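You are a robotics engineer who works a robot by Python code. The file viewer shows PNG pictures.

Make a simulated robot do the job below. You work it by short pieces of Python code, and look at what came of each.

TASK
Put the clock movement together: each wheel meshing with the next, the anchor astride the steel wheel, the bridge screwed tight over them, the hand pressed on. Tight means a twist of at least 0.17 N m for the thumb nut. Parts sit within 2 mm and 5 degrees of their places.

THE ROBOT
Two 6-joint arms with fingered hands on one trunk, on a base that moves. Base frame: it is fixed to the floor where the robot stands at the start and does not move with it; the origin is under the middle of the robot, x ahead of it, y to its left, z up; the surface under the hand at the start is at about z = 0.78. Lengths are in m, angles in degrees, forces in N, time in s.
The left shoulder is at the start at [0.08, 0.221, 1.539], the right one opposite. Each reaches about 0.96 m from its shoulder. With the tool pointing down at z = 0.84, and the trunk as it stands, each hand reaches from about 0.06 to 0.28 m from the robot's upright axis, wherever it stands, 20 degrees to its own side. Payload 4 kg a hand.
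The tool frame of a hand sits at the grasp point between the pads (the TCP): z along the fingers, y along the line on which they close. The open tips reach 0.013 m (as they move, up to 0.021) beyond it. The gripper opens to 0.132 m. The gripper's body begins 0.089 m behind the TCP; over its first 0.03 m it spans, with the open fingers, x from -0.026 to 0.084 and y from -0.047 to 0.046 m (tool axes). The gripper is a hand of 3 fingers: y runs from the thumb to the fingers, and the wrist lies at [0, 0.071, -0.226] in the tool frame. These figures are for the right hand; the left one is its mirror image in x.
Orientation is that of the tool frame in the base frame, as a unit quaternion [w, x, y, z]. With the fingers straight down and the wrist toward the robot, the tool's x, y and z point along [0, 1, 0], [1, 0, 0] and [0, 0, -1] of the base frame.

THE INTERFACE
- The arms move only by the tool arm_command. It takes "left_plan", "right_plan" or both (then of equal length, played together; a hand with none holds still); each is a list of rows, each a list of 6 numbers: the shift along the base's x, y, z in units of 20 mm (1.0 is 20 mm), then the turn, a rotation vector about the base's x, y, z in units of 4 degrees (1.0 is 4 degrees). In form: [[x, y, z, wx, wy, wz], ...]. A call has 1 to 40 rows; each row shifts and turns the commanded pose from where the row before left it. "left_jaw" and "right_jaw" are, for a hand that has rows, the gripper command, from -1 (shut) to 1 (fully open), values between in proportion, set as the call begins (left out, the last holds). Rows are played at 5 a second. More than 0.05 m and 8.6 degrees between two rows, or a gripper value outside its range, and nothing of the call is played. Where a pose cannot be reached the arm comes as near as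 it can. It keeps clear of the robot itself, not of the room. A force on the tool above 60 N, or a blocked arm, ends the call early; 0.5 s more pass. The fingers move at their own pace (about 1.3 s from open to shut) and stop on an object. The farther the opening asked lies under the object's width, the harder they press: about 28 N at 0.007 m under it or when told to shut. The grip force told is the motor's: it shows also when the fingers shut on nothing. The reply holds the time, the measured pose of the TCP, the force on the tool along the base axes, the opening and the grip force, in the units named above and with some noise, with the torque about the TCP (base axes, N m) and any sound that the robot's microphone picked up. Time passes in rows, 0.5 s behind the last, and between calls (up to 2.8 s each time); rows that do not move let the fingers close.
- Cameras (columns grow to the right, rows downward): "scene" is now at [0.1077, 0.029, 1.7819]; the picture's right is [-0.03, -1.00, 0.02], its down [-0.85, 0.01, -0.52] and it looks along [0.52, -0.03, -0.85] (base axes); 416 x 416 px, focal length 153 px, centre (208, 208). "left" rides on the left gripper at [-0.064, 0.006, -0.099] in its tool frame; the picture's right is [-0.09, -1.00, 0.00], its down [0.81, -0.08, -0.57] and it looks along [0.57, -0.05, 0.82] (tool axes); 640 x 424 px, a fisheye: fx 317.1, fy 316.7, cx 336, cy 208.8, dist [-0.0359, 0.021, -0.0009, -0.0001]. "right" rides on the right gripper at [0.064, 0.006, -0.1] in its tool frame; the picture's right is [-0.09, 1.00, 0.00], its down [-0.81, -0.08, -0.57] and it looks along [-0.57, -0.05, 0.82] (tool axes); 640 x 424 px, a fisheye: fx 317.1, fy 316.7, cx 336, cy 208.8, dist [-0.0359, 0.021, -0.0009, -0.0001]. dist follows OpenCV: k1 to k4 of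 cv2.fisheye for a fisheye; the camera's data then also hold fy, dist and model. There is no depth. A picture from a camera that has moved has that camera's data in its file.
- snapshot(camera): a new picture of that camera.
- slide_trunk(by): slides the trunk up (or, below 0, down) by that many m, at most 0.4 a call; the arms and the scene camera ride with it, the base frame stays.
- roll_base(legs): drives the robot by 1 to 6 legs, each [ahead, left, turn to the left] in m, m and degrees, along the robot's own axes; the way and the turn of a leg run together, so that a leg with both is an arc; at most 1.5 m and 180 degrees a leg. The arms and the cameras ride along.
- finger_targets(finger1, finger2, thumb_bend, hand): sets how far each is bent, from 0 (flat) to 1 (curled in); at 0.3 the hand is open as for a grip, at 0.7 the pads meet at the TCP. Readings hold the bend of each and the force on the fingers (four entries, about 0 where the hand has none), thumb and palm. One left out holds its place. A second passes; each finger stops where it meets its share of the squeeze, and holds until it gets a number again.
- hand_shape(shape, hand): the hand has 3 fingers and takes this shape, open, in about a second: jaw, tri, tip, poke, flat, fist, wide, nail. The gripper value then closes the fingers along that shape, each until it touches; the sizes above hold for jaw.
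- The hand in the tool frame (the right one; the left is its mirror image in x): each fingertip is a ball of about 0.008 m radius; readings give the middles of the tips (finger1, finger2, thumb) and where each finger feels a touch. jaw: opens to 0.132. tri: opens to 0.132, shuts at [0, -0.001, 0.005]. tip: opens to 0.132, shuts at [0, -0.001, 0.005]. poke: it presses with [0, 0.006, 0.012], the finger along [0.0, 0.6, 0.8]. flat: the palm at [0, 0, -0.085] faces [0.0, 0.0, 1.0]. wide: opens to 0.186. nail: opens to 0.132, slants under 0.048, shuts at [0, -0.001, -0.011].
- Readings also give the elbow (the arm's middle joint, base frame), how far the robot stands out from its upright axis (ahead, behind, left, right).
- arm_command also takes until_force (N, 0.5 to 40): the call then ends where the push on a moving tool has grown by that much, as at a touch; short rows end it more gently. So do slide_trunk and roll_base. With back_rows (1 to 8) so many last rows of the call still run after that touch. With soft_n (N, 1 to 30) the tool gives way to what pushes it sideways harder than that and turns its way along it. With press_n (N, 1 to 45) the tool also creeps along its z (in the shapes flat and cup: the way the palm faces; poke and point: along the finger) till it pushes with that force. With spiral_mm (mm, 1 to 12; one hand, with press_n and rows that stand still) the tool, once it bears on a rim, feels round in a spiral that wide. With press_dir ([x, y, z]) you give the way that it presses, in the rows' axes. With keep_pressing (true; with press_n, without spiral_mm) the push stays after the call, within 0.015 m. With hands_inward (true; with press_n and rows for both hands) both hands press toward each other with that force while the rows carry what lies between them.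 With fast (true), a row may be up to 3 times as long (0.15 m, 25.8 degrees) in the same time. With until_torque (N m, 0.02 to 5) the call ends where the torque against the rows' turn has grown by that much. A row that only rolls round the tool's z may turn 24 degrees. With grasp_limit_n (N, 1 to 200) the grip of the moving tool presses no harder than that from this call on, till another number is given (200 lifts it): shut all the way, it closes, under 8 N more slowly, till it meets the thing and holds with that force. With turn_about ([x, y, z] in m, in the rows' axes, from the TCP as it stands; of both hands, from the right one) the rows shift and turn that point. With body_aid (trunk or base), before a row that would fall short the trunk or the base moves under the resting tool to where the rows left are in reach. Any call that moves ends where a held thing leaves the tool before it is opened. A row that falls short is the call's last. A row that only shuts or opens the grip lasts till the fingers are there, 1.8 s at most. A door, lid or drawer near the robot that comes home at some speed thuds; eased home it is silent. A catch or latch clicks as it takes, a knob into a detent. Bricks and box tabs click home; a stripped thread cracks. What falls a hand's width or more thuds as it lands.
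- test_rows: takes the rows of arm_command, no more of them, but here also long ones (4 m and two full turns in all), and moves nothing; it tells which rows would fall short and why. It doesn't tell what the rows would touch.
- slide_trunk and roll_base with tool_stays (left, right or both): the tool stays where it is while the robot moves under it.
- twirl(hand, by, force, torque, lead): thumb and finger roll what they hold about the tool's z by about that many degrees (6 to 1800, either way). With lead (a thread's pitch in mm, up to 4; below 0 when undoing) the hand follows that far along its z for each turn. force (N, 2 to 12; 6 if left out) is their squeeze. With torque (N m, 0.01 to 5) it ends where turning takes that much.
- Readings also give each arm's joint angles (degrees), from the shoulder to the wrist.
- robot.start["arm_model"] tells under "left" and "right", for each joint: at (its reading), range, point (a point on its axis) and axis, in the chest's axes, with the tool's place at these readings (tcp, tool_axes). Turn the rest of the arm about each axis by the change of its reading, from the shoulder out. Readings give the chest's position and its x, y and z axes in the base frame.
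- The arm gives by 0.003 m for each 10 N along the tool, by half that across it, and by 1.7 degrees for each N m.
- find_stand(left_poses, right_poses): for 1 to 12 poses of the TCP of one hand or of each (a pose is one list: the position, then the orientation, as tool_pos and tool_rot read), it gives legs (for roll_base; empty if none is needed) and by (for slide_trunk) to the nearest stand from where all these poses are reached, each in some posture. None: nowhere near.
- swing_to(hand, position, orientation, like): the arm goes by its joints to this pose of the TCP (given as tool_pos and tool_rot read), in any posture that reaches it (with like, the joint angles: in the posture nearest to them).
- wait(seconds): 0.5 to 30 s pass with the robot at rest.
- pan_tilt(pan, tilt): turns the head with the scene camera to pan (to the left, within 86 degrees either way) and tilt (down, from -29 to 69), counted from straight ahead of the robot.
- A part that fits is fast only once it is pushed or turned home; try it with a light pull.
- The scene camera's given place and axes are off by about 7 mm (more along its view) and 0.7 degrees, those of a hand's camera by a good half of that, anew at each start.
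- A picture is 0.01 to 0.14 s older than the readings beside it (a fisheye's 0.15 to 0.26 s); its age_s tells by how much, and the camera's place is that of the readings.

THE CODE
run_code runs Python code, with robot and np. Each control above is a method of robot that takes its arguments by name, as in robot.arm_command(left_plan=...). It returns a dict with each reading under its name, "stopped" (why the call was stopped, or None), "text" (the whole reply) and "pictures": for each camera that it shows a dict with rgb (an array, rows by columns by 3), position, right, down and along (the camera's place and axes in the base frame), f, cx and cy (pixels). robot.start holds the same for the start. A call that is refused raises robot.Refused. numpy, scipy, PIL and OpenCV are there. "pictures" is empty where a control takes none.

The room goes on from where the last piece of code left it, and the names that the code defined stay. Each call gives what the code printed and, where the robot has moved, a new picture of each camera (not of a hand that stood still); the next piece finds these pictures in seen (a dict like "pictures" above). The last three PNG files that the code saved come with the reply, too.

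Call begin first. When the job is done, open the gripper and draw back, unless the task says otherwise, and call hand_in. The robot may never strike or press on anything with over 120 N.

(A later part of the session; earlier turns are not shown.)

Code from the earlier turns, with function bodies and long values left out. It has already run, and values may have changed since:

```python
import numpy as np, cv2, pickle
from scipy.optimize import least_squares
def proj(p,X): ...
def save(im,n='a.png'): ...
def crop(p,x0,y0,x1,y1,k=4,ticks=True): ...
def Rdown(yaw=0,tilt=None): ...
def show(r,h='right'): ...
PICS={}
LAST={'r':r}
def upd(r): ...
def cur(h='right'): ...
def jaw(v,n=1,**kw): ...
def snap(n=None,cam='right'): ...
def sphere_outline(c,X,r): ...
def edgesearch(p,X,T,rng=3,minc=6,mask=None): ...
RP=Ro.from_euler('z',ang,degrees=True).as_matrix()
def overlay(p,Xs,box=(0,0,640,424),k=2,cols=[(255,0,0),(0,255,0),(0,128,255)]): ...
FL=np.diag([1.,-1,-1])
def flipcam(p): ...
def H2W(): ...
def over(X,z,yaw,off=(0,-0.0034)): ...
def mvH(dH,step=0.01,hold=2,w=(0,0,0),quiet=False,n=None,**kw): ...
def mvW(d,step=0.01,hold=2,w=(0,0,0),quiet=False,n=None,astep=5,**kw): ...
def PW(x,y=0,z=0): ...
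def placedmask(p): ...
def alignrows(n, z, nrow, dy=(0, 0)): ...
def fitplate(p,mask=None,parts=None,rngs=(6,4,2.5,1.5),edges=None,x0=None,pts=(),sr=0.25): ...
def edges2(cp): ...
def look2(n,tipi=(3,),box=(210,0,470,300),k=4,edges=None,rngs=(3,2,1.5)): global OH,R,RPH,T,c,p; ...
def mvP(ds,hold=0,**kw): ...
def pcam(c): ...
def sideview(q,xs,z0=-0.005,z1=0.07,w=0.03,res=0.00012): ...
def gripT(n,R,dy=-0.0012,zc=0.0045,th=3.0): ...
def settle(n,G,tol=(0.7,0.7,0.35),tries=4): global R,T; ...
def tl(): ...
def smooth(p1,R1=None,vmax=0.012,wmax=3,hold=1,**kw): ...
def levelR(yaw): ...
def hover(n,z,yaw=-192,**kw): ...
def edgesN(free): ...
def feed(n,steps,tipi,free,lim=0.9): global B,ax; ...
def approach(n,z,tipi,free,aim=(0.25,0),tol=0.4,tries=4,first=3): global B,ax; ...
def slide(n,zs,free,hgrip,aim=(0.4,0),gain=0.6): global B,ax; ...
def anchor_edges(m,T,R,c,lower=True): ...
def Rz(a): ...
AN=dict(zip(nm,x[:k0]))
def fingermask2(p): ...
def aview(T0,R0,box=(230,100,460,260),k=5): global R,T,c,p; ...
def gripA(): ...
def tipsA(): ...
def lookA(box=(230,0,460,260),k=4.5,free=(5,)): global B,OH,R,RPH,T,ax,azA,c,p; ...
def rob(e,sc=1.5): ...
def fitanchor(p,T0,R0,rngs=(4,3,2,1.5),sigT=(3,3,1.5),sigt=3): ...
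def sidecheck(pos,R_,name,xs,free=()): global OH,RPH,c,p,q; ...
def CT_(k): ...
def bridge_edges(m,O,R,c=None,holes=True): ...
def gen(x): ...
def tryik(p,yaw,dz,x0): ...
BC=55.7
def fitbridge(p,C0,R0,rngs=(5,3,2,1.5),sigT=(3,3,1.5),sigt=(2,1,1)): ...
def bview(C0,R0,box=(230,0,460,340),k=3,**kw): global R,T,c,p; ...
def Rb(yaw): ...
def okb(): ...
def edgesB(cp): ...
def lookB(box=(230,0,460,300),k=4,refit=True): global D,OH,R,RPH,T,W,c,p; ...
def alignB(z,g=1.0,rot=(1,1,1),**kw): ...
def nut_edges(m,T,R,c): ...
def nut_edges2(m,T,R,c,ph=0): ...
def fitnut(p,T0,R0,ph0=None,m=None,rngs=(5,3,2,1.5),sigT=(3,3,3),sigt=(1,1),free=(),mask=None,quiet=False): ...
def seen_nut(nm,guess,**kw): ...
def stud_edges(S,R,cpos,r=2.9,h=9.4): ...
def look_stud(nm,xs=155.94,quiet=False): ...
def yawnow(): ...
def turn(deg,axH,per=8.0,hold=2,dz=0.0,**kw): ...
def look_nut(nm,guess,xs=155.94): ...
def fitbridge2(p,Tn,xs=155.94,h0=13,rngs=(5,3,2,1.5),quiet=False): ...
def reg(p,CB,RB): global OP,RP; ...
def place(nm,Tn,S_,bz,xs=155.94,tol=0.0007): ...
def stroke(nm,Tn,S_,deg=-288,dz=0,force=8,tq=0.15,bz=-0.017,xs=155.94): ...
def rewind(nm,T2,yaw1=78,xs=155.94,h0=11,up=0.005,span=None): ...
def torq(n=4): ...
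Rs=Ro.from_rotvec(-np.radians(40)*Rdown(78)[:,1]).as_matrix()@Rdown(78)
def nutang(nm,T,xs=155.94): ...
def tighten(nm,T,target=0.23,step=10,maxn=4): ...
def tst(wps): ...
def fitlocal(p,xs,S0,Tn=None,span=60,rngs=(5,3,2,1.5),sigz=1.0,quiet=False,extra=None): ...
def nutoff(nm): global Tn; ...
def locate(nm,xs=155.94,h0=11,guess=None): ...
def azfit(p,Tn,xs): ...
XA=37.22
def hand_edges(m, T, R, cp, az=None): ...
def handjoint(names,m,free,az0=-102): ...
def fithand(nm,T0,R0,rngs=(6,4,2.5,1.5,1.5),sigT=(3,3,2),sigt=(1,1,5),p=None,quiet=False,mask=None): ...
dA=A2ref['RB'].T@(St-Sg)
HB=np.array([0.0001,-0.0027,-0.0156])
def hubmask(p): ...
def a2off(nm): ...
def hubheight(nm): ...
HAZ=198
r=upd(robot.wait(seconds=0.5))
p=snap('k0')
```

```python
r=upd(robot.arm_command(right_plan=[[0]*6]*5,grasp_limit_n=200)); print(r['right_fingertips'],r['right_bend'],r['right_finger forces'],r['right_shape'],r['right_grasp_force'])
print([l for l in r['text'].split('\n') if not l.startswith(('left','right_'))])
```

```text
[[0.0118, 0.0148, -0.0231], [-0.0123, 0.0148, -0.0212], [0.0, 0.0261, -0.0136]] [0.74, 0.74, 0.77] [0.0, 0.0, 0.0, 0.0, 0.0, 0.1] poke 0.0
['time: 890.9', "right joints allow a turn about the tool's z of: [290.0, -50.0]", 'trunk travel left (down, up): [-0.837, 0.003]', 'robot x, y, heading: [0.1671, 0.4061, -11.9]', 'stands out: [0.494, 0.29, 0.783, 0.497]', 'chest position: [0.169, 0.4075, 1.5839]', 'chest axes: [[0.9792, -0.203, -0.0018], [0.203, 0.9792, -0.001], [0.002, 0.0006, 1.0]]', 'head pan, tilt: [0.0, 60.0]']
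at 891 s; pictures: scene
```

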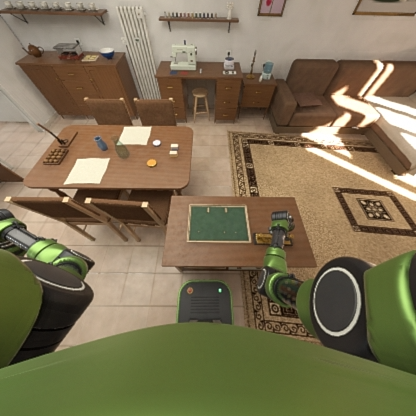

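```python
r=jaw(1,8); print(r['right_fingertips'],r['right_bend'],r['right_finger forces'],r['right_shape'],r['right_finger_gap'])
```

```text
[[0.0118, 0.0148, -0.0231], [-0.0123, 0.0148, -0.0212], [0.0, 0.0261, -0.0136]] [0.74, 0.74, 0.77] [0.1, 0.0, 0.1, 0.0, 0.1, 0.0] poke 0.0
at 893 s; pictures: scene
```

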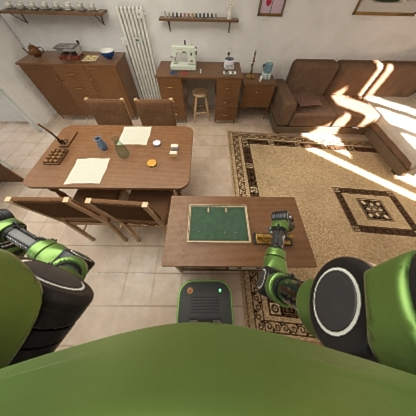

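```python
Th,Rh,p=hubheight('k1')
TT=np.array([0,-0.0255,0.0040])   # thumb's lowest point in H
r=mvH([Th[0]-TT[0],Th[1]-TT[1],0],step=0.007,hold=0,quiet=True)
r=mvH([0,0,Th[2]-TT[2]+0.006],step=0.006,hold=2)
d=a2off('k2'); S=d+HB; print('arbor tip in H',(S*1000).round(2))
save(PICS['k2']['rgb'],'b.png')
```

```text
bridge top centre [  0.25  15.11 -46.19] normal [-1.45 -0.31] az 88.5 n 196 med 0.27 sd [0.08 0.1  0.17 0.16 0.44 0.07]
hub top [  1.61  -3.61 -31.15] normal [-0.21 -1.03] az 34.2 n 98 med 0.35 sd [0.23 0.05 0.52 0.63 0.56 0.25]
  hub top over bridge [-0.04 -1.49 15.1 ] tilt [-0.7 -1.3] world az -157.7
t 895.6 stop: None pos [0.5088, -0.1464, 0.8673] F [0.8, -0.5, 0.5] M [0.0, 0.03, 0.01] gap 0.0 gf 0.0 q [26.5, 7.4, 0.0, 67.9, -40.5, -61.7, -100.5]
  >> right joints allow a turn about the tool's z of: [300.0, -50.0]
hole [ -1.46 -24.86 -19.75] n 110 med 0.25 rot [ 0.01 -0.07  0.02]  arbor tip - hub bottom [ -0.9  -22.29   6.15]
arbor tip in H [ -0.8  -24.99  -9.45]
at 896 s; pictures: scene, right, a.png, b.png
```

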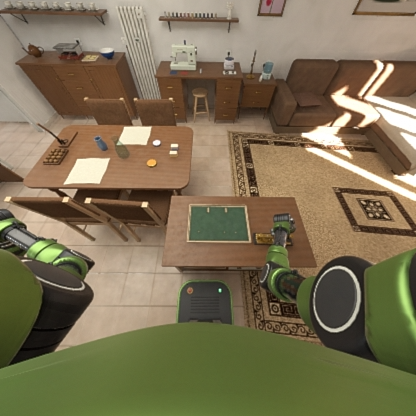

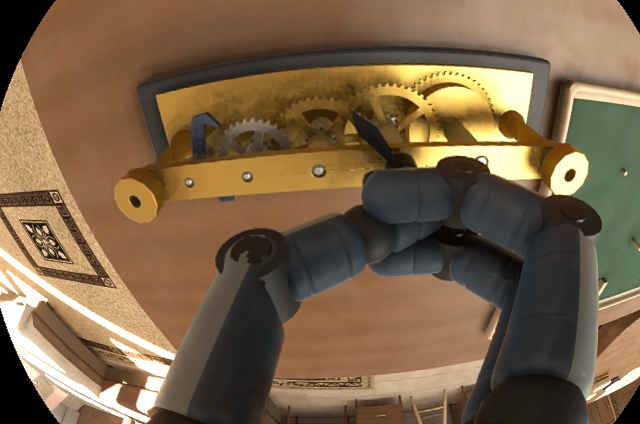

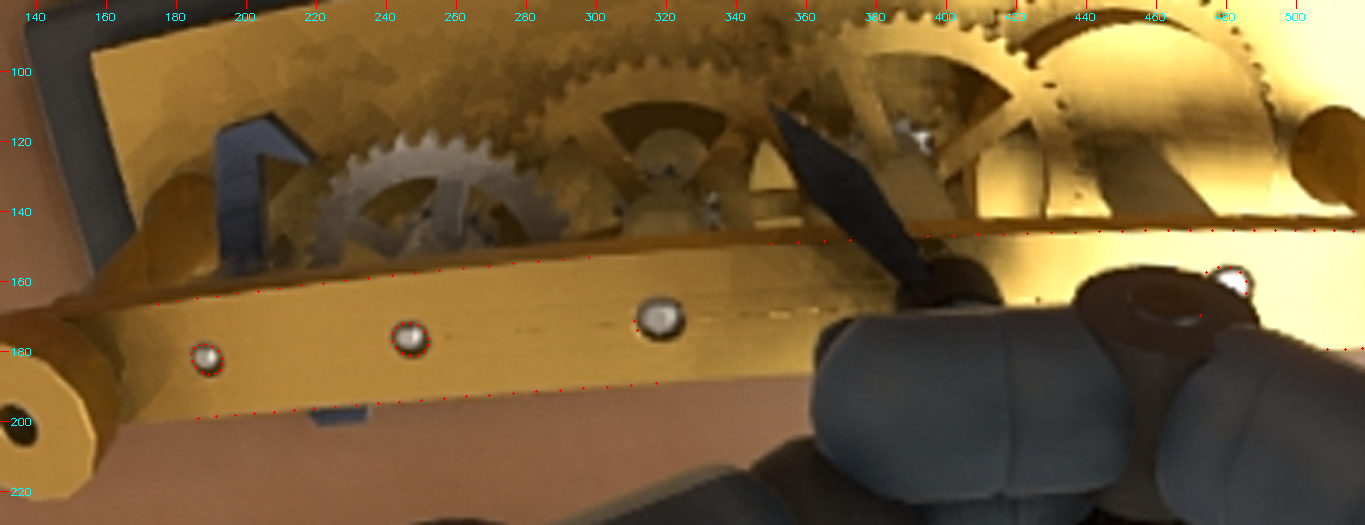

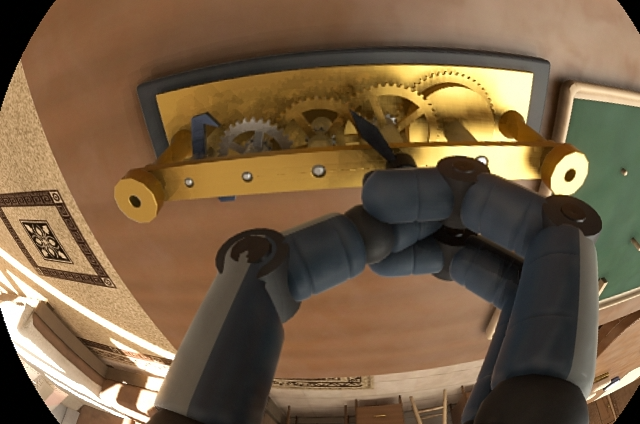

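```python
r=mvH([-0.0006,0.0005,-0.006],step=0.003,hold=0,until_force=3)
if not r['stopped']: r=mvW([0,0,-0.009],step=0.0007,hold=0,until_force=3.0)
print(r['right_finger forces'],r.get('right_touch'))
for i in range(2):
    r=upd(robot.wait(seconds=0.5)); print(r['right_mean force'],r.get('right_touch'),r['right_fingertips'][2])
d=a2off('k3'); print('arbor tip in H',((d+HB)*1000).round(2))
```

```text
t 896.6 stop: None pos [0.5078, -0.1475, 0.8613] F [-0.3, -1.0, -0.2] M [0.0, 0.01, -0.02] gap 0.0 gf 0.0 q [26.7, 7.9, 0.0, 66.2, -40.9, -60.6, -99.8]
  >> right joints allow a turn about the tool's z of: [300.0, -50.0]
t 899.4 stop: stopped in row 12 (right hand): the force on the tool changed by as much as was asked; the commanded pose now lies on the row's line, as far along as the tool got pos [0.5072, -0.1475, 0.8558] F [-1.0, -0.5, 4.1] M [0.13, -0.02, 0.01] gap 0.0 gf 0.0 q [26.8, 8.4, 0.0, 64.6, -41.1, -59.8, -99.2]
  >> right joints allow a turn about the tool's z of: [300.0, -50.0]
  >> heard: snap
  >> stopped in row 12 (right hand): the force on the tool changed by as much as was asked; the commanded pose now lies on the row's line, as far along as the tool got
[0.0, 0.0, 0.0, 0.0, 0.1, 0.1] None
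[-0.83, -0.33, 2.99] None [-0.001, 0.0264, -0.0155]
[-0.73, -1.3, 3.48] None [-0.001, 0.0264, -0.0155]
hole [ -0.89 -26.06  -7.52] n 113 med 0.28 rot [-0.6  -0.15  0.19]  arbor tip - hub bottom [ -0.36 -23.38  18.38]
arbor tip in H [ -0.26 -26.08   2.78]
at 900 s; pictures: scene, right, a.png
```

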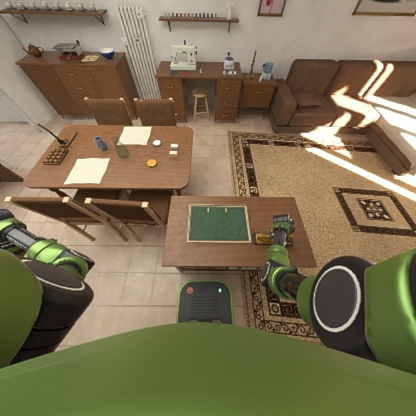

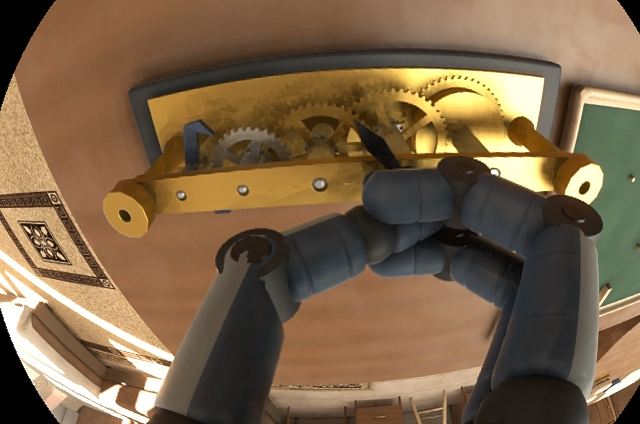

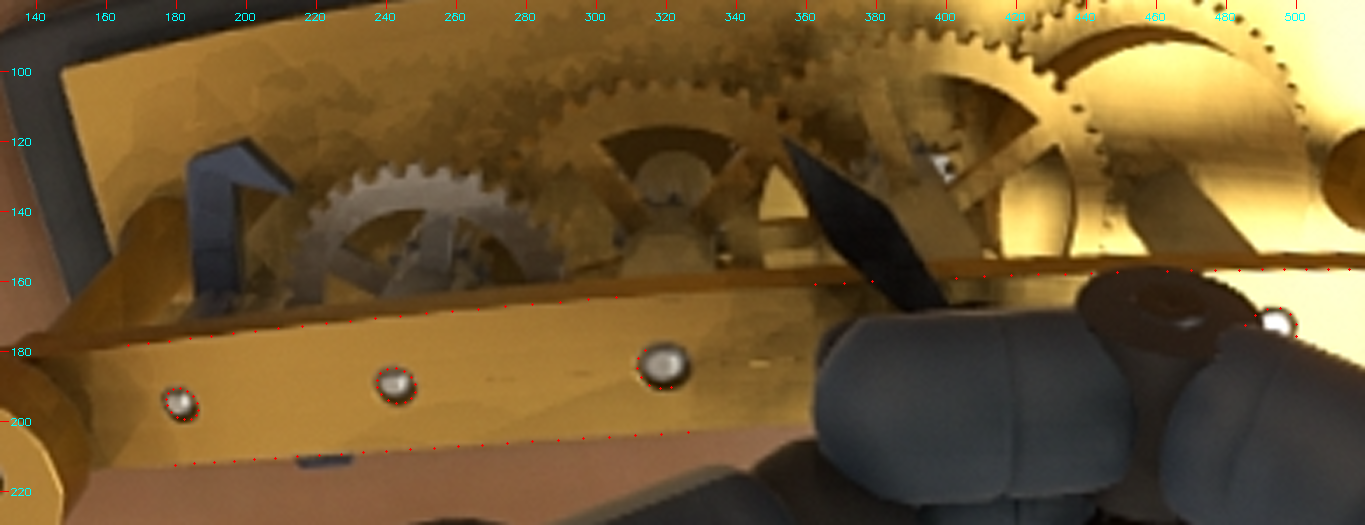

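```python
r=upd(robot.arm_command(right_plan=[[0]*6]*10,press_n=12,press_dir=[0,0,-1])); show(r); print(r['right_mean force'],r['right_finger forces'],r.get('right_touch'),r['right_fingertips'][2])
d=a2off('k4'); print('arbor tip in H',((d+HB)*1000).round(2))
r=mvW([0,0,0.02],step=0.005,hold=0)
r=smooth(over(PW(XA,0,0),0.895,78,off=(0,-0.003)),Rdown(78),vmax=0.01,hold=2)
p=snap('k5')
save(np.hstack([crop(PICS[k],290,85,380,175,7) for k in('k1','k5')]),'b.png')
```

```text
t 902.6 stop: None pos [0.5074, -0.1478, 0.8549] F [-2.4, 0.3, 10.6] M [0.32, -0.07, 0.12] gap 0.0 gf 0.1 q [27.0, 8.7, 0.0, 63.9, -40.7, -59.3, -99.5]
  >> right joints allow a turn about the tool's z of: [110.0, -50.0]
[-3.08, -1.17, 10.54] [0.0, 0.0, 0.0, 0.0, 0.0, 0.1] None [-0.0003, 0.027, -0.0156]
hole [ -1.37 -26.39  -7.61] n 108 med 0.25 rot [-0.09  0.09 -0.04]  arbor tip - hub bottom [ -0.81 -23.89  18.3 ]
arbor tip in H [ -0.71 -26.59   2.7 ]
t 904.0 stop: None pos [0.5094, -0.1471, 0.8705] F [1.1, 0.2, 0.4] M [0.0, 0.0, -0.01] gap 0.0 gf 0.0 q [26.6, 7.3, 0.0, 68.7, -40.2, -62.1, -101.1]
  >> right joints allow a turn about the tool's z of: [300.0, -50.0]
t 905.4 stop: None pos [0.5128, -0.1253, 0.8968] F [-0.2, -0.6, -0.5] M [0.01, -0.01, -0.01] gap 0.0 gf 0.0 q [23.8, 4.4, 0.0, 76.5, -39.3, -67.8, -102.2]
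  >> right joints allow a turn about the tool's z of: [290.0, -50.0]
at 905 s; pictures: scene, right, a.png, b.png
```

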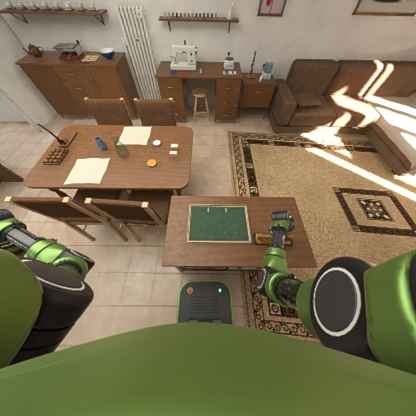

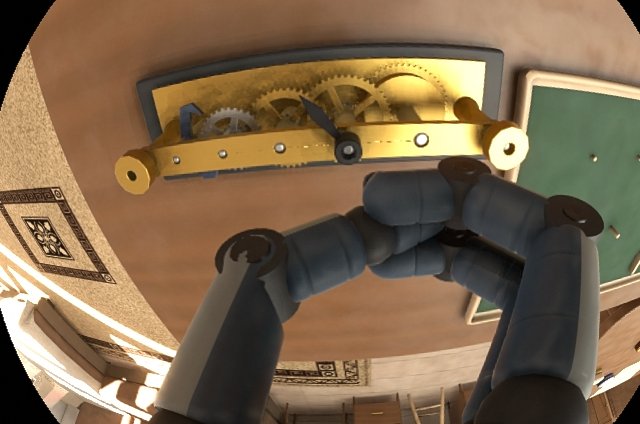

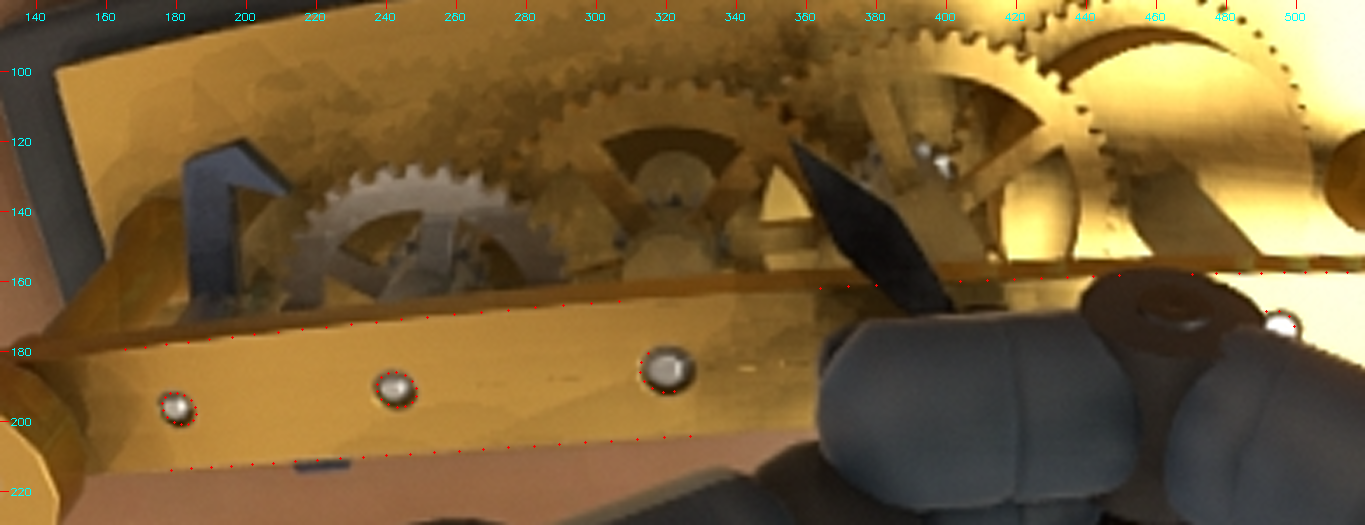

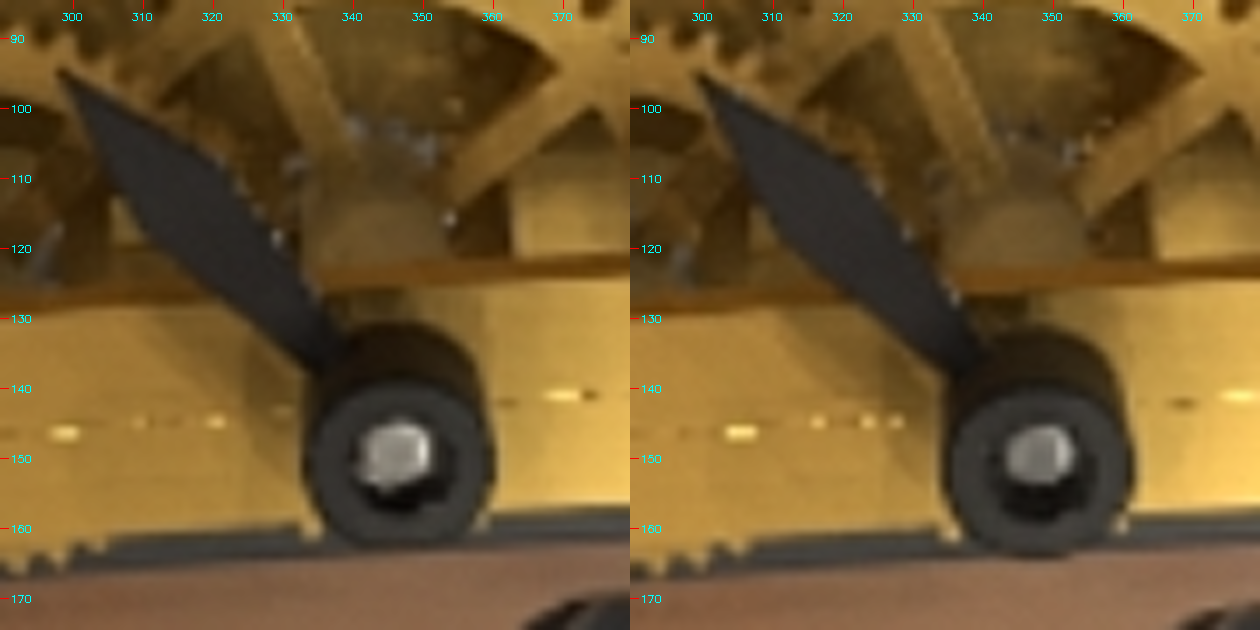

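```python
r=mvW([0,0,0.015],step=0.008,hold=0,quiet=True)
r=upd(robot.hand_shape(shape='jaw',hand='right')); print(r['right_fingertips'])
q=PW(XA+15,-78,0); q[2]=0.912
r=smooth(q,Rs,vmax=0.02,wmax=5,hold=0)
q[2]=0.833
r=smooth(q,Rs,vmax=0.012,hold=2,until_force=5)
p=snap('side2'); print(p['position'])
im=crop(p['rgb'],150,130,560,320,3.5,ticks=False)[::-1,::-1].copy(); save((255*(im/255.)**0.8).astype(np.uint8),'a.png')
uv=proj(p,PW(XA,0,57))[0]; b=(int(uv[0]-50),int(uv[1]-30),int(uv[0]+50),int(uv[1]+25)); save(crop(p['rgb'],*b,11,ticks=False)[::-1,::-1].copy(),'b.png')
```

```text
[[0.0118, 0.0723, 0.0058], [-0.0121, 0.0693, 0.0053], [0.0002, -0.0711, 0.0055]]
t 909.9 stop: None pos [0.4348, -0.1186, 0.9135] F [1.0, 0.3, -0.5] M [0.02, 0.02, -0.01] gap 0.1318 gf 0.0 q [49.1, -20.3, 0.0, 93.7, -9.4, -19.9, -116.7]
  >> right joints allow a turn about the tool's z of: [330.0, 0.0]
t 913.9 stop: None pos [0.4353, -0.1214, 0.832] F [-0.7, 0.3, 0.3] M [-0.02, 0.02, 0.0] gap 0.1318 gf 0.0 q [49.6, -13.6, 0.0, 73.0, -26.6, -5.8, -99.1]
  >> right joints allow a turn about the tool's z of: [350.0, 0.0]
[ 0.3262 -0.0925  0.8673]
at 914 s; pictures: scene, right, a.png, b.png
```

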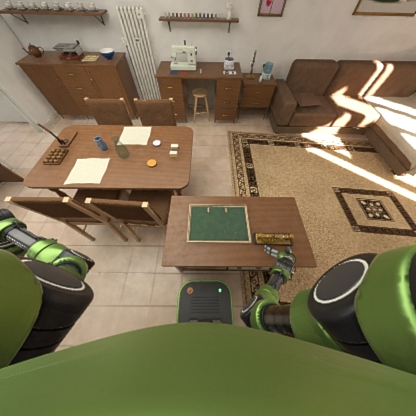

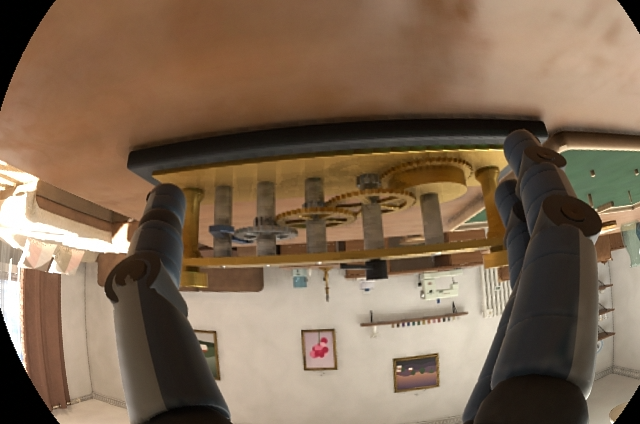

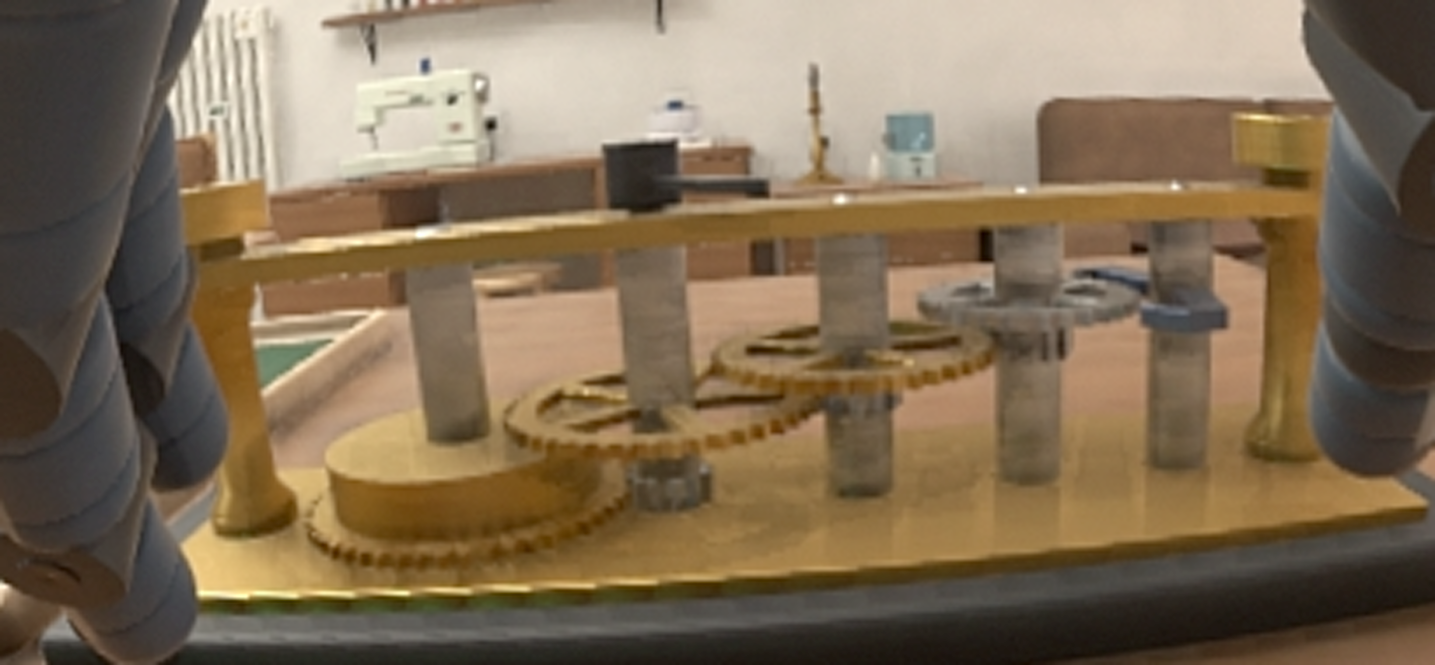

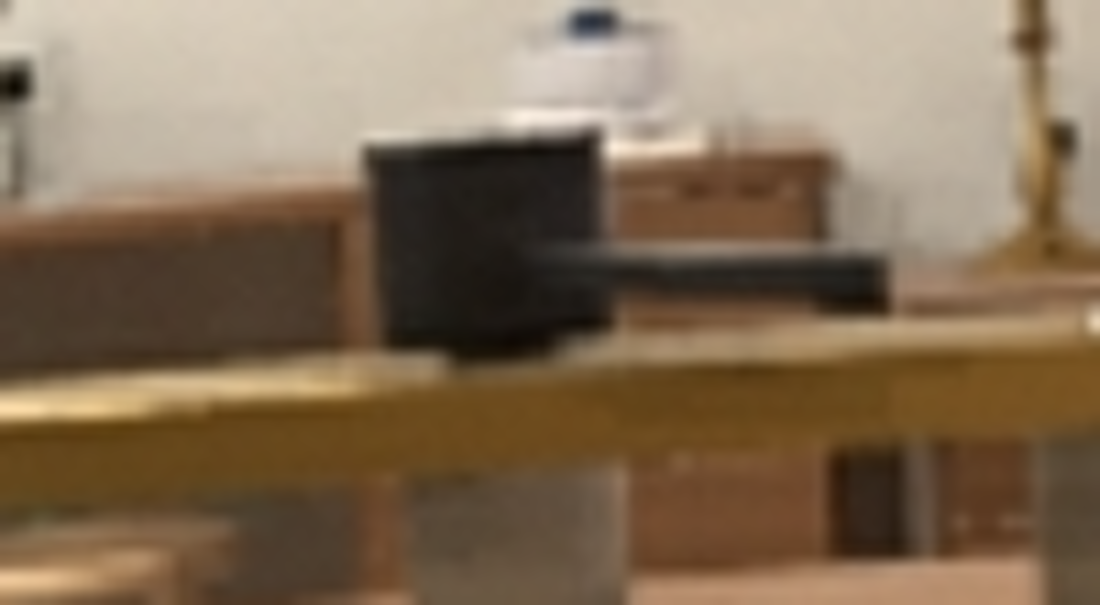

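```python
q=cur()[0].copy(); q[2]=0.915
r=smooth(q,Rs,vmax=0.015,hold=0)
r=smooth(over(PW(125,0,0),0.90,78,off=(0,0)),Rdown(78),vmax=0.02,wmax=5,hold=2)
p=snap('f1')
save(crop(p,260,40,600,200,4),'a.png')
```

```text
t 915.9 stop: None pos [0.4353, -0.1213, 0.9142] F [-0.5, -0.5, 0.6] M [-0.04, -0.01, 0.0] gap 0.1318 gf 0.1 q [49.5, -20.1, 0.0, 93.7, -7.9, -19.7, -118.1]
  >> right joints allow a turn about the tool's z of: [330.0, 0.0]
t 918.5 stop: None pos [0.4941, -0.2089, 0.9001] F [-0.4, 0.2, 0.5] M [0.02, 0.0, -0.01] gap 0.1318 gf 0.0 q [33.8, 11.1, 0.0, 68.8, -37.7, -61.1, -110.2]
  >> right joints allow a turn about the tool's z of: [300.0, -40.0]
at 919 s; pictures: scene, right, a.png
```

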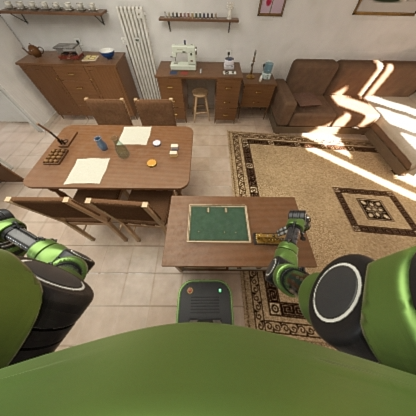

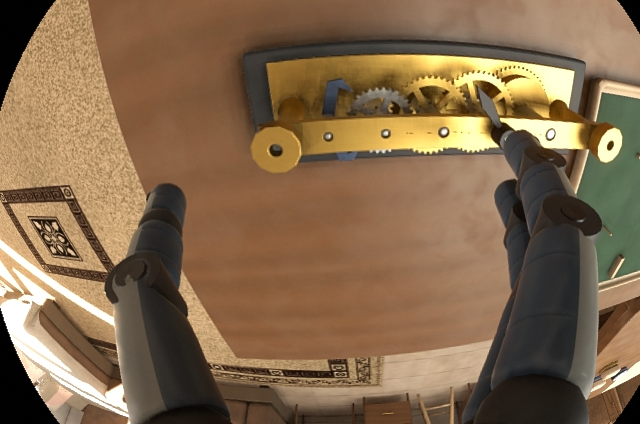

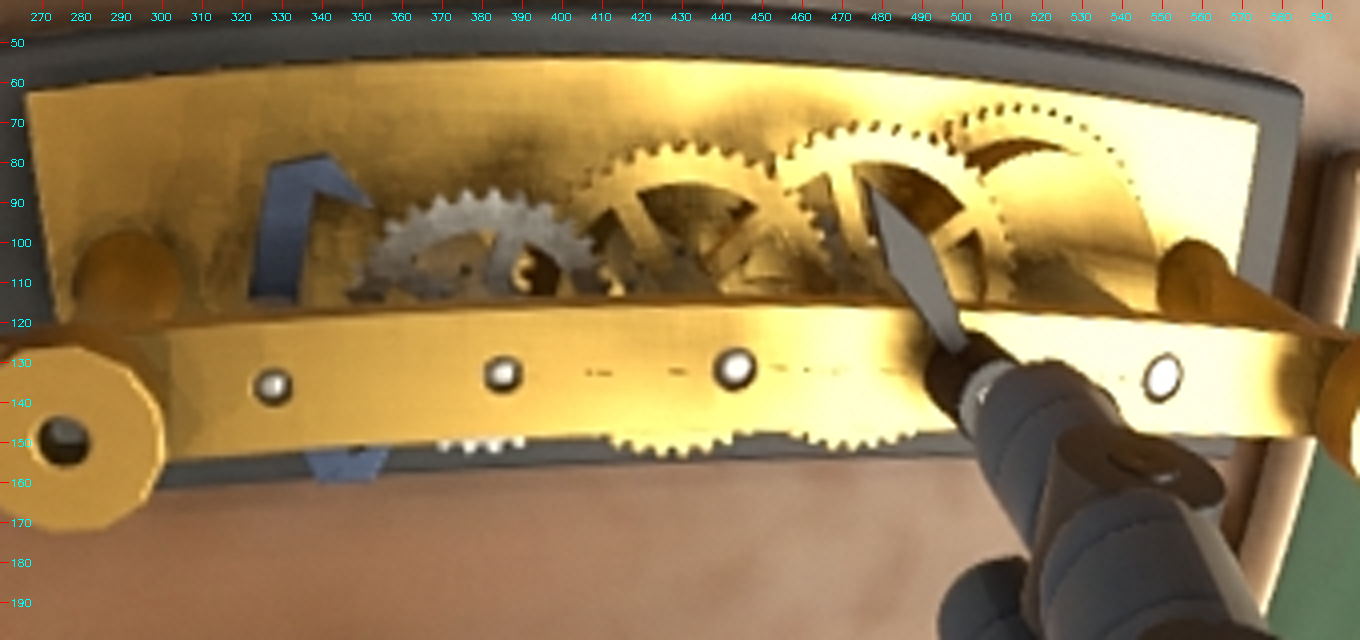

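```python
print(AN)
r=smooth(over(PW(120,30,0),0.915,78,off=(0,0)),Rdown(78),vmax=0.012,hold=2)
p=snap('f2')
ims=[]
for nm in('f1','f2'):
    p=PICS[nm]; RH=p['tR']@FL
    CB,RB,pts,c=fitbridge(p,RH.T@(PW(BC,0,51.8)-p['tp']),RH.T@RP)
    T=CB+RB@np.array([131.42-BC,0,-5.1])/1000
    Q=np.array([[x,y,z] for x in np.linspace(-115,115,24) for y in(-10,10) for z in(0.5,-4.5)])/1000@RB.T+CB
    m=np.zeros((424,640),np.uint8); U=proj(c,Q).reshape(24,4,2)
    for i in range(23): cv2.fillConvexPoly(m,cv2.convexHull(U[i:i+2].reshape(-1,2).astype(np.int32)),1)
    mk=fingermask2(p)|(m>0); best=None
    for a0 in (0,90,180,270):
        x=np.zeros(4); gen=lambda x: anchor_edges(AN,T+x[1:]/1000,RB@Rz(a0+x[0]),c['position'])
        for rng in(4,3,2,1.5):
            E=edgesearch(c,*gen(x),rng=rng,mask=mk)
            rr=least_squares(lambda x: np.r_[rob(((proj(c,gen(x)[0])-E[0])*E[1]).sum(1)*E[2]/0.6),x[0]/10,x[1:]/(.5,.5,.7)],x,max_nfev=15); x=rr.x
        sc=(np.exp(-rr.fun[:-4]**2)*E[2]).sum()
        if best is None or sc>best[0]: best=(sc,a0,x,gen(x)[0][E[2]])
    print(nm,round(best[0],1),best[1],best[2].round(2),len(best[3]))
    uv=proj(c,T-RB[:,2]*0.015)[0]; ims.append(overlay(c,[best[3]],(int(uv[0]-35),max(0,int(uv[1]-55)),int(uv[0]+75),max(0,int(uv[1]-55))+115),6))
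save(np.hstack(ims),'a.png')
```

```text
{'dz': np.float64(12.114496076783482), 'p0a': np.float64(-2.208713325976887), 'p1a': np.float64(3.1463548257147953), 'p1b': np.float64(23.82170496965441), 'p2a': np.float64(10.442809348268854), 'p2b': np.float64(24.438774932139577), 'p3a': np.float64(15.69600661467318), 'p3b': np.float64(16.5813491648899), 'p4a': np.float64(8.494554431063056), 'p4b': np.float64(20.01149773923763), 'p5a': np.float64(4.546581777012733), 'rh': np.float64(2.136949204842938)}
t 919.8 stop: None pos [0.5248, -0.2116, 0.9146] F [-0.3, 0.1, 0.2] M [0.0, -0.01, -0.02] gap 0.1318 gf 0.1 q [31.3, 14.6, 0.0, 66.6, -37.9, -63.6, -108.9]
  >> right joints allow a turn about the tool's z of: [100.0, -40.0]
bridge top centre [ -0.05 -70.39 -51.33] normal [-0.19  0.53] az 88.89 n 160 med 0.23 sd [0.1  0.08 0.24 0.16 0.58 0.07]
f1 45.5 180 [4.08 1.05 0.21 0.42] 66
bridge top centre [ 30.66 -66.2  -64.81] normal [-0.89 -0.95] az 88.59 n 202 med 0.3 sd [0.05 0.08 0.22 0.16 0.76 0.05]
f2 53.1 180 [ 4.    0.56 -0.54  0.03] 68
at 920 s; pictures: scene, right, a.png
```

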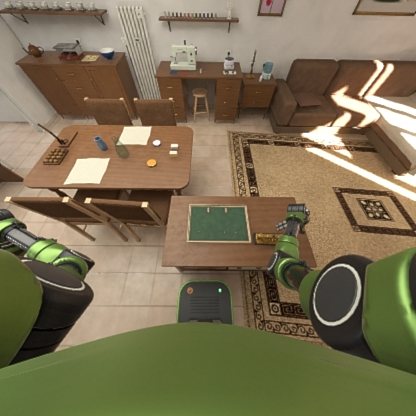

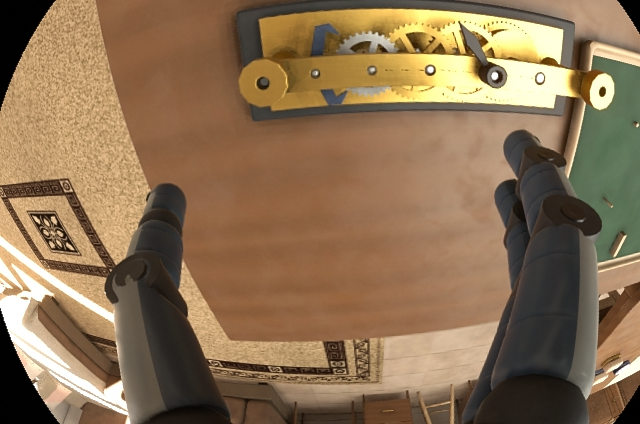

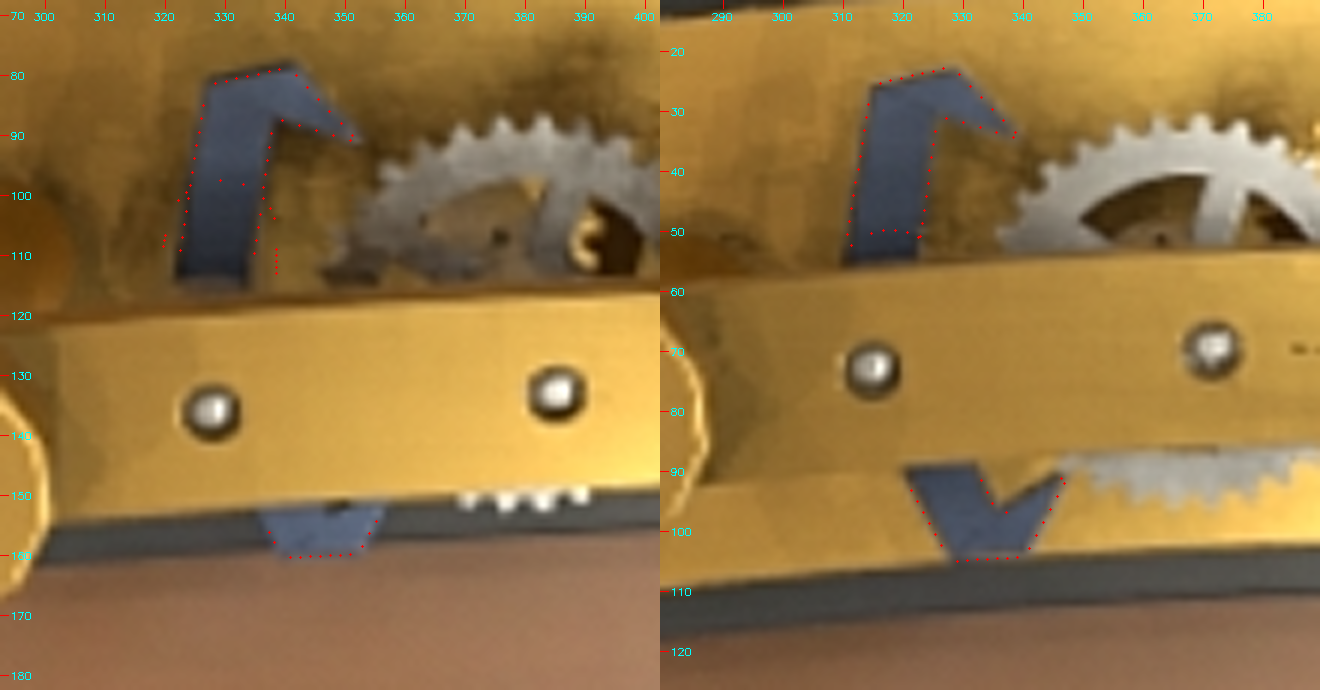

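```python
import io,contextlib
def anchang(p,pw=None,show_=False):
    RH=p['tR']@FL
    with contextlib.redirect_stdout(io.StringIO()):
        CB,RB,pts,c=fitbridge(p,RH.T@(PW(BC,0,51.8)-p['tp']),RH.T@RP,rngs=(9,5,3,2,1.5),sigT=(6,6,1.5),sigt=(1,1,2))
    T=CB+RB@np.array([131.42-BC,0,-5.1])/1000
    Q=np.array([[x,y,z] for x in np.linspace(-115,115,24) for y in(-10,10) for z in(0.5,-4.5)])/1000@RB.T+CB
    m=np.zeros((424,640),np.uint8); U=proj(c,Q).reshape(24,4,2)
    for i in range(23): cv2.fillConvexPoly(m,cv2.convexHull(U[i:i+2].reshape(-1,2).astype(np.int32)),1)
    mk=fingermask2(p)|(m>0); best=None
    for a0 in (-4,0,4):
        x=np.r_[a0,0,0,0.]; gen=lambda x: tuple(a[36:116] for a in anchor_edges(AN,T+x[1:]/1000,RB@Rz(180+x[0]),c['position']))
        for rng in(4,3,2,1.5):
            E=edgesearch(c,*gen(x),rng=rng,mask=mk)
            rr=least_squares(lambda x: np.r_[rob(((proj(c,gen(x)[0])-E[0])*E[1]).sum(1)*E[2]/0.6),x[0]/10,x[1:]/(.4,.4,.7)],x,max_nfev=15); x=rr.x
        sc=(np.exp(-rr.fun[:-4]**2)*E[2]).sum()
        if best is None or sc>best[0]: best=(sc,x,gen(x)[0][E[2]],np.sqrt(np.linalg.inv(rr.jac.T@rr.jac)[0,0]))
    print('anchor angle',best[1].round(2),'sd',round(best[3],2),'n',len(best[2]),'score',round(best[0],1))
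    if show_:
        uv=proj(c,T-RB[:,2]*0.015)[0]; save(overlay(c,[best[2]],(int(uv[0]-70),max(0,int(uv[1]-70)),int(uv[0]+90),max(0,int(uv[1]-70))+140),6),'a.png')
    return best[1],CB,RB,c
for nm in('n9','n10','n22','n28','n31','n37','n41','h0','k5','f1','f2'):
    print(nm,end=' '); _=anchang(PICS[nm])
```

```text
n9 anchor angle [ 1.62  0.59  0.35 -0.65] sd 0.83 n 40 score 31.8
n10 anchor angle [ 2.22  0.48  0.26 -0.45] sd 0.84 n 40 score 32.0
n22 anchor angle [ 1.79  0.6   0.57 -0.76] sd 0.76 n 39 score 31.2
n28 anchor angle [ 3.2   0.42 -0.11 -0.56] sd 0.76 n 40 score 32.4
n31 anchor angle [4.07 0.22 0.85 0.75] sd 0.19 n 63 score 48.6
n37 anchor angle [4.09 0.38 0.89 1.15] sd 0.19 n 64 score 49.2
n41 anchor angle [ 3.66  0.85  0.15 -0.62] sd 0.81 n 40 score 33.4
h0 anchor angle [3.9  1.56 0.28 1.03] sd 0.42 n 51 score 36.9
k5 anchor angle [ 3.54  0.82 -0.63 -0.23] sd 0.41 n 49 score 37.1
f1 anchor angle [4.22 1.07 0.09 0.36] sd 0.33 n 51 score 37.8
f2 anchor angle [ 4.01  0.52 -0.58 -0.01] sd 0.23 n 62 score 49.4
at 920 s; pictures: none, as the robot has not moved
```

```python
x_,CB,RB,c=anchang(PICS['f2']); reg(PICS['f2'],CB,RB)
TH=np.array([0,0.075,-0.0037])  # thumb ball centre in H
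print(LAST['r']['right_fingertips'])
YN=105
def thumb_to(x,y,z): return PW(x,y,z+0.8)-(Rdown(YN)@FL)@TH
r=smooth(thumb_to(143,-25,85),Rdown(YN),vmax=0.015,wmax=4,hold=2)
def nudge_look(nm):
    p=snap(nm); x_,CB,RB,c=anchang(p,show_=True)
    th=RB.T@(TH-CB)*1000+[BC,0,51.1]; print('  thumb in plate frame',th.round(1))
    return x_,th
x_,th=nudge_look('g1')
tst([(thumb_to(143,-25,33),Rdown(YN)),(thumb_to(137,-25,33),Rdown(YN))])
```

```text
anchor angle [ 4.01  0.52 -0.58 -0.01] sd 0.23 n 62 score 49.4
OP [ 0.5217 -0.0863  0.797 ] az -103.58
[[0.0119, 0.0738, 0.0051], [-0.0121, 0.0735, 0.0043], [0.0004, -0.0749, 0.0041]]
t 922.3 stop: None pos [0.4441, -0.1457, 0.8867] F [-0.9, 0.6, 0.5] M [0.0, -0.04, 0.03] gap 0.1318 gf 0.1 q [36.6, -4.5, 0.0, 84.8, -23.0, -46.2, -142.3]
  >> right joints allow a turn about the tool's z of: [330.0, -10.0]
anchor angle [ 3.15  1.01 -0.17 -1.23] sd 0.89 n 40 score 27.2
  thumb in plate frame [140.  -27.2  86.8]
2 every row is in reach
at 922 s; pictures: scene, right, a.png
```

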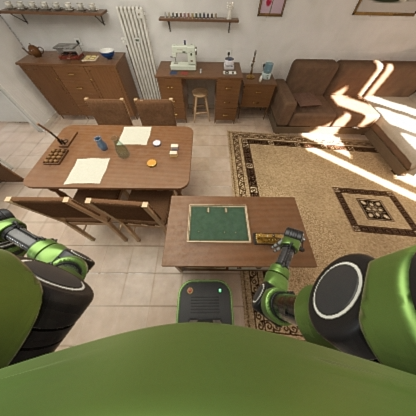

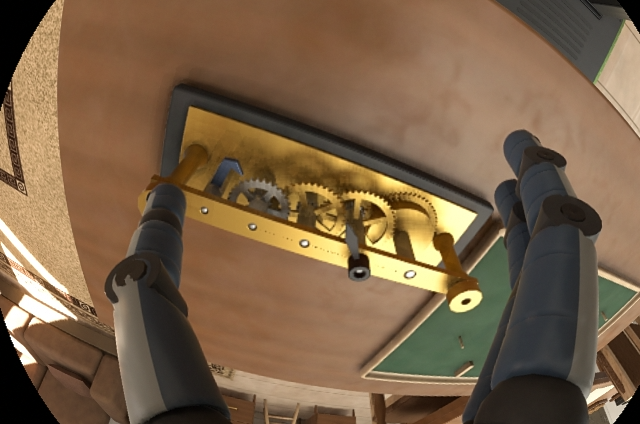

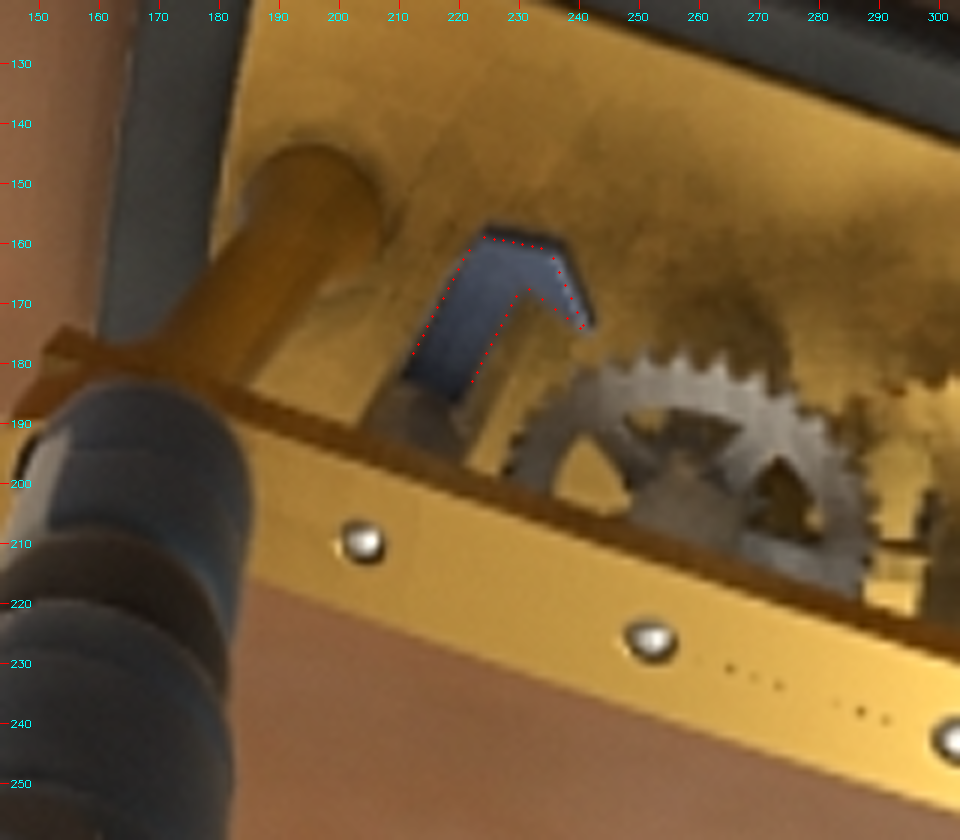

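```python
r=mvP([(3.0/8,0.5/8,-40/8)]*8,hold=1,until_force=3)
x_,th=nudge_look('g2')
def thumb_overlay(nm):
    p=PICS[nm]; c=flipcam(p); X=sphere_outline(c,TH,0.009) if sphere_outline.__code__.co_argcount>=3 else None
    save(overlay(c,[X],(120,130,260,250),7),'b.png')
```

```text
t 924.4 stop: None pos [0.4438, -0.1489, 0.8466] F [0.4, -0.3, 0.7] M [0.02, -0.02, 0.0] gap 0.1318 gf 0.0 q [37.1, -1.9, 0.0, 75.1, -25.8, -39.5, -138.5]
  >> right joints allow a turn about the tool's z of: [330.0, -10.0]
[0.0, 0.1, 0.1, 0.0, 0.0, 0.0]
anchor angle [ 3.21  0.2  -0.42 -0.63] sd 0.76 n 40 score 29.8
  thumb in plate frame [145.6 -23.6  44.8]
at 924 s; pictures: scene, right, a.png
```

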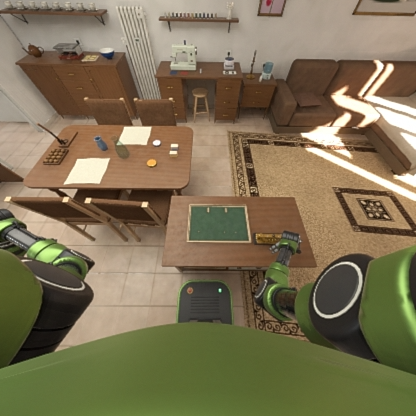

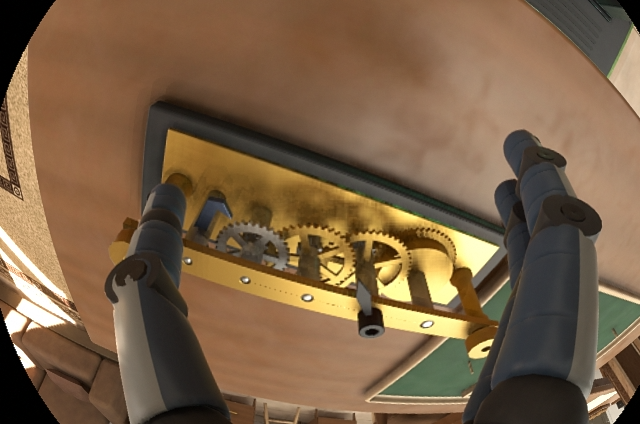

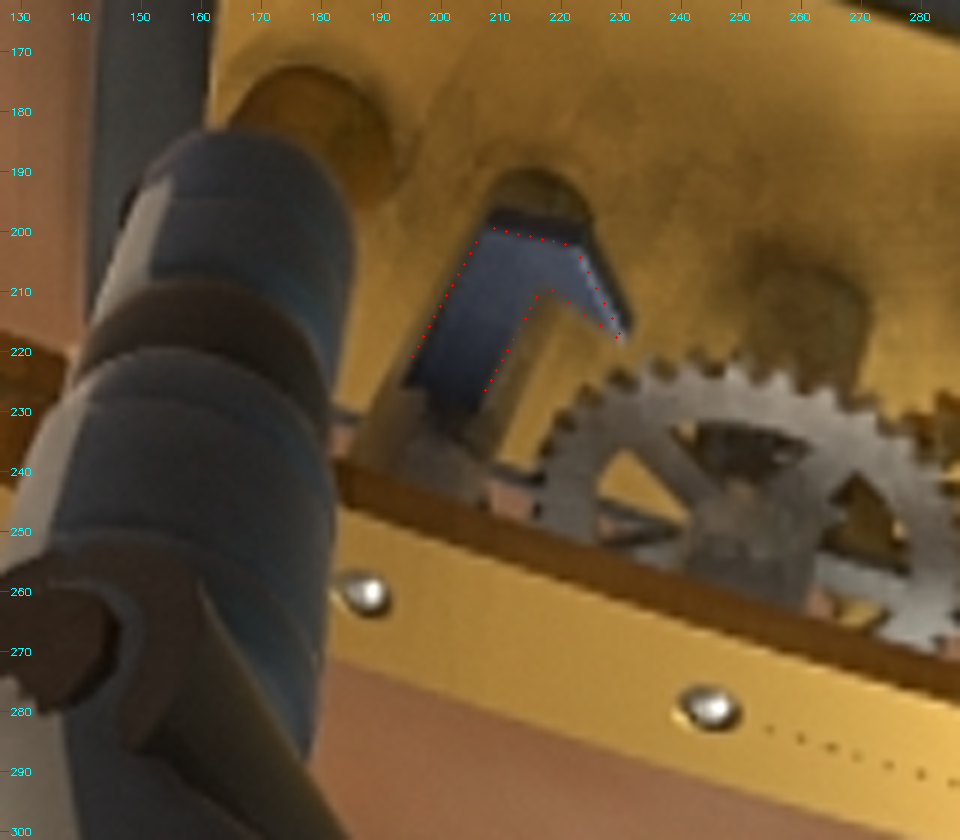

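```python
r=mvP([(-2.5/5,-0.7/5,-12/5)]*5,hold=2,until_force=3)
x_,th=nudge_look('g3')
c=flipcam(PICS['g3']); save(overlay(c,[sphere_outline(c,TH,0.009)],(130,165,260,285),8),'b.png')
```

```text
t 925.9 stop: None pos [0.4453, -0.147, 0.835] F [0.1, 0.4, 0.1] M [-0.01, 0.0, 0.02] gap 0.1318 gf 0.1 q [36.8, -1.5, 0.0, 72.6, -27.2, -37.8, -136.7]
  >> right joints allow a turn about the tool's z of: [330.0, -10.0]
[0.0, 0.1, 0.1, 0.0, 0.0, 0.0]
anchor angle [ 5.57  1.02  0.3  -1.19] sd 0.75 n 39 score 30.7
  thumb in plate frame [143.1 -29.2  36. ]
at 926 s; pictures: scene, right, a.png, b.png
```

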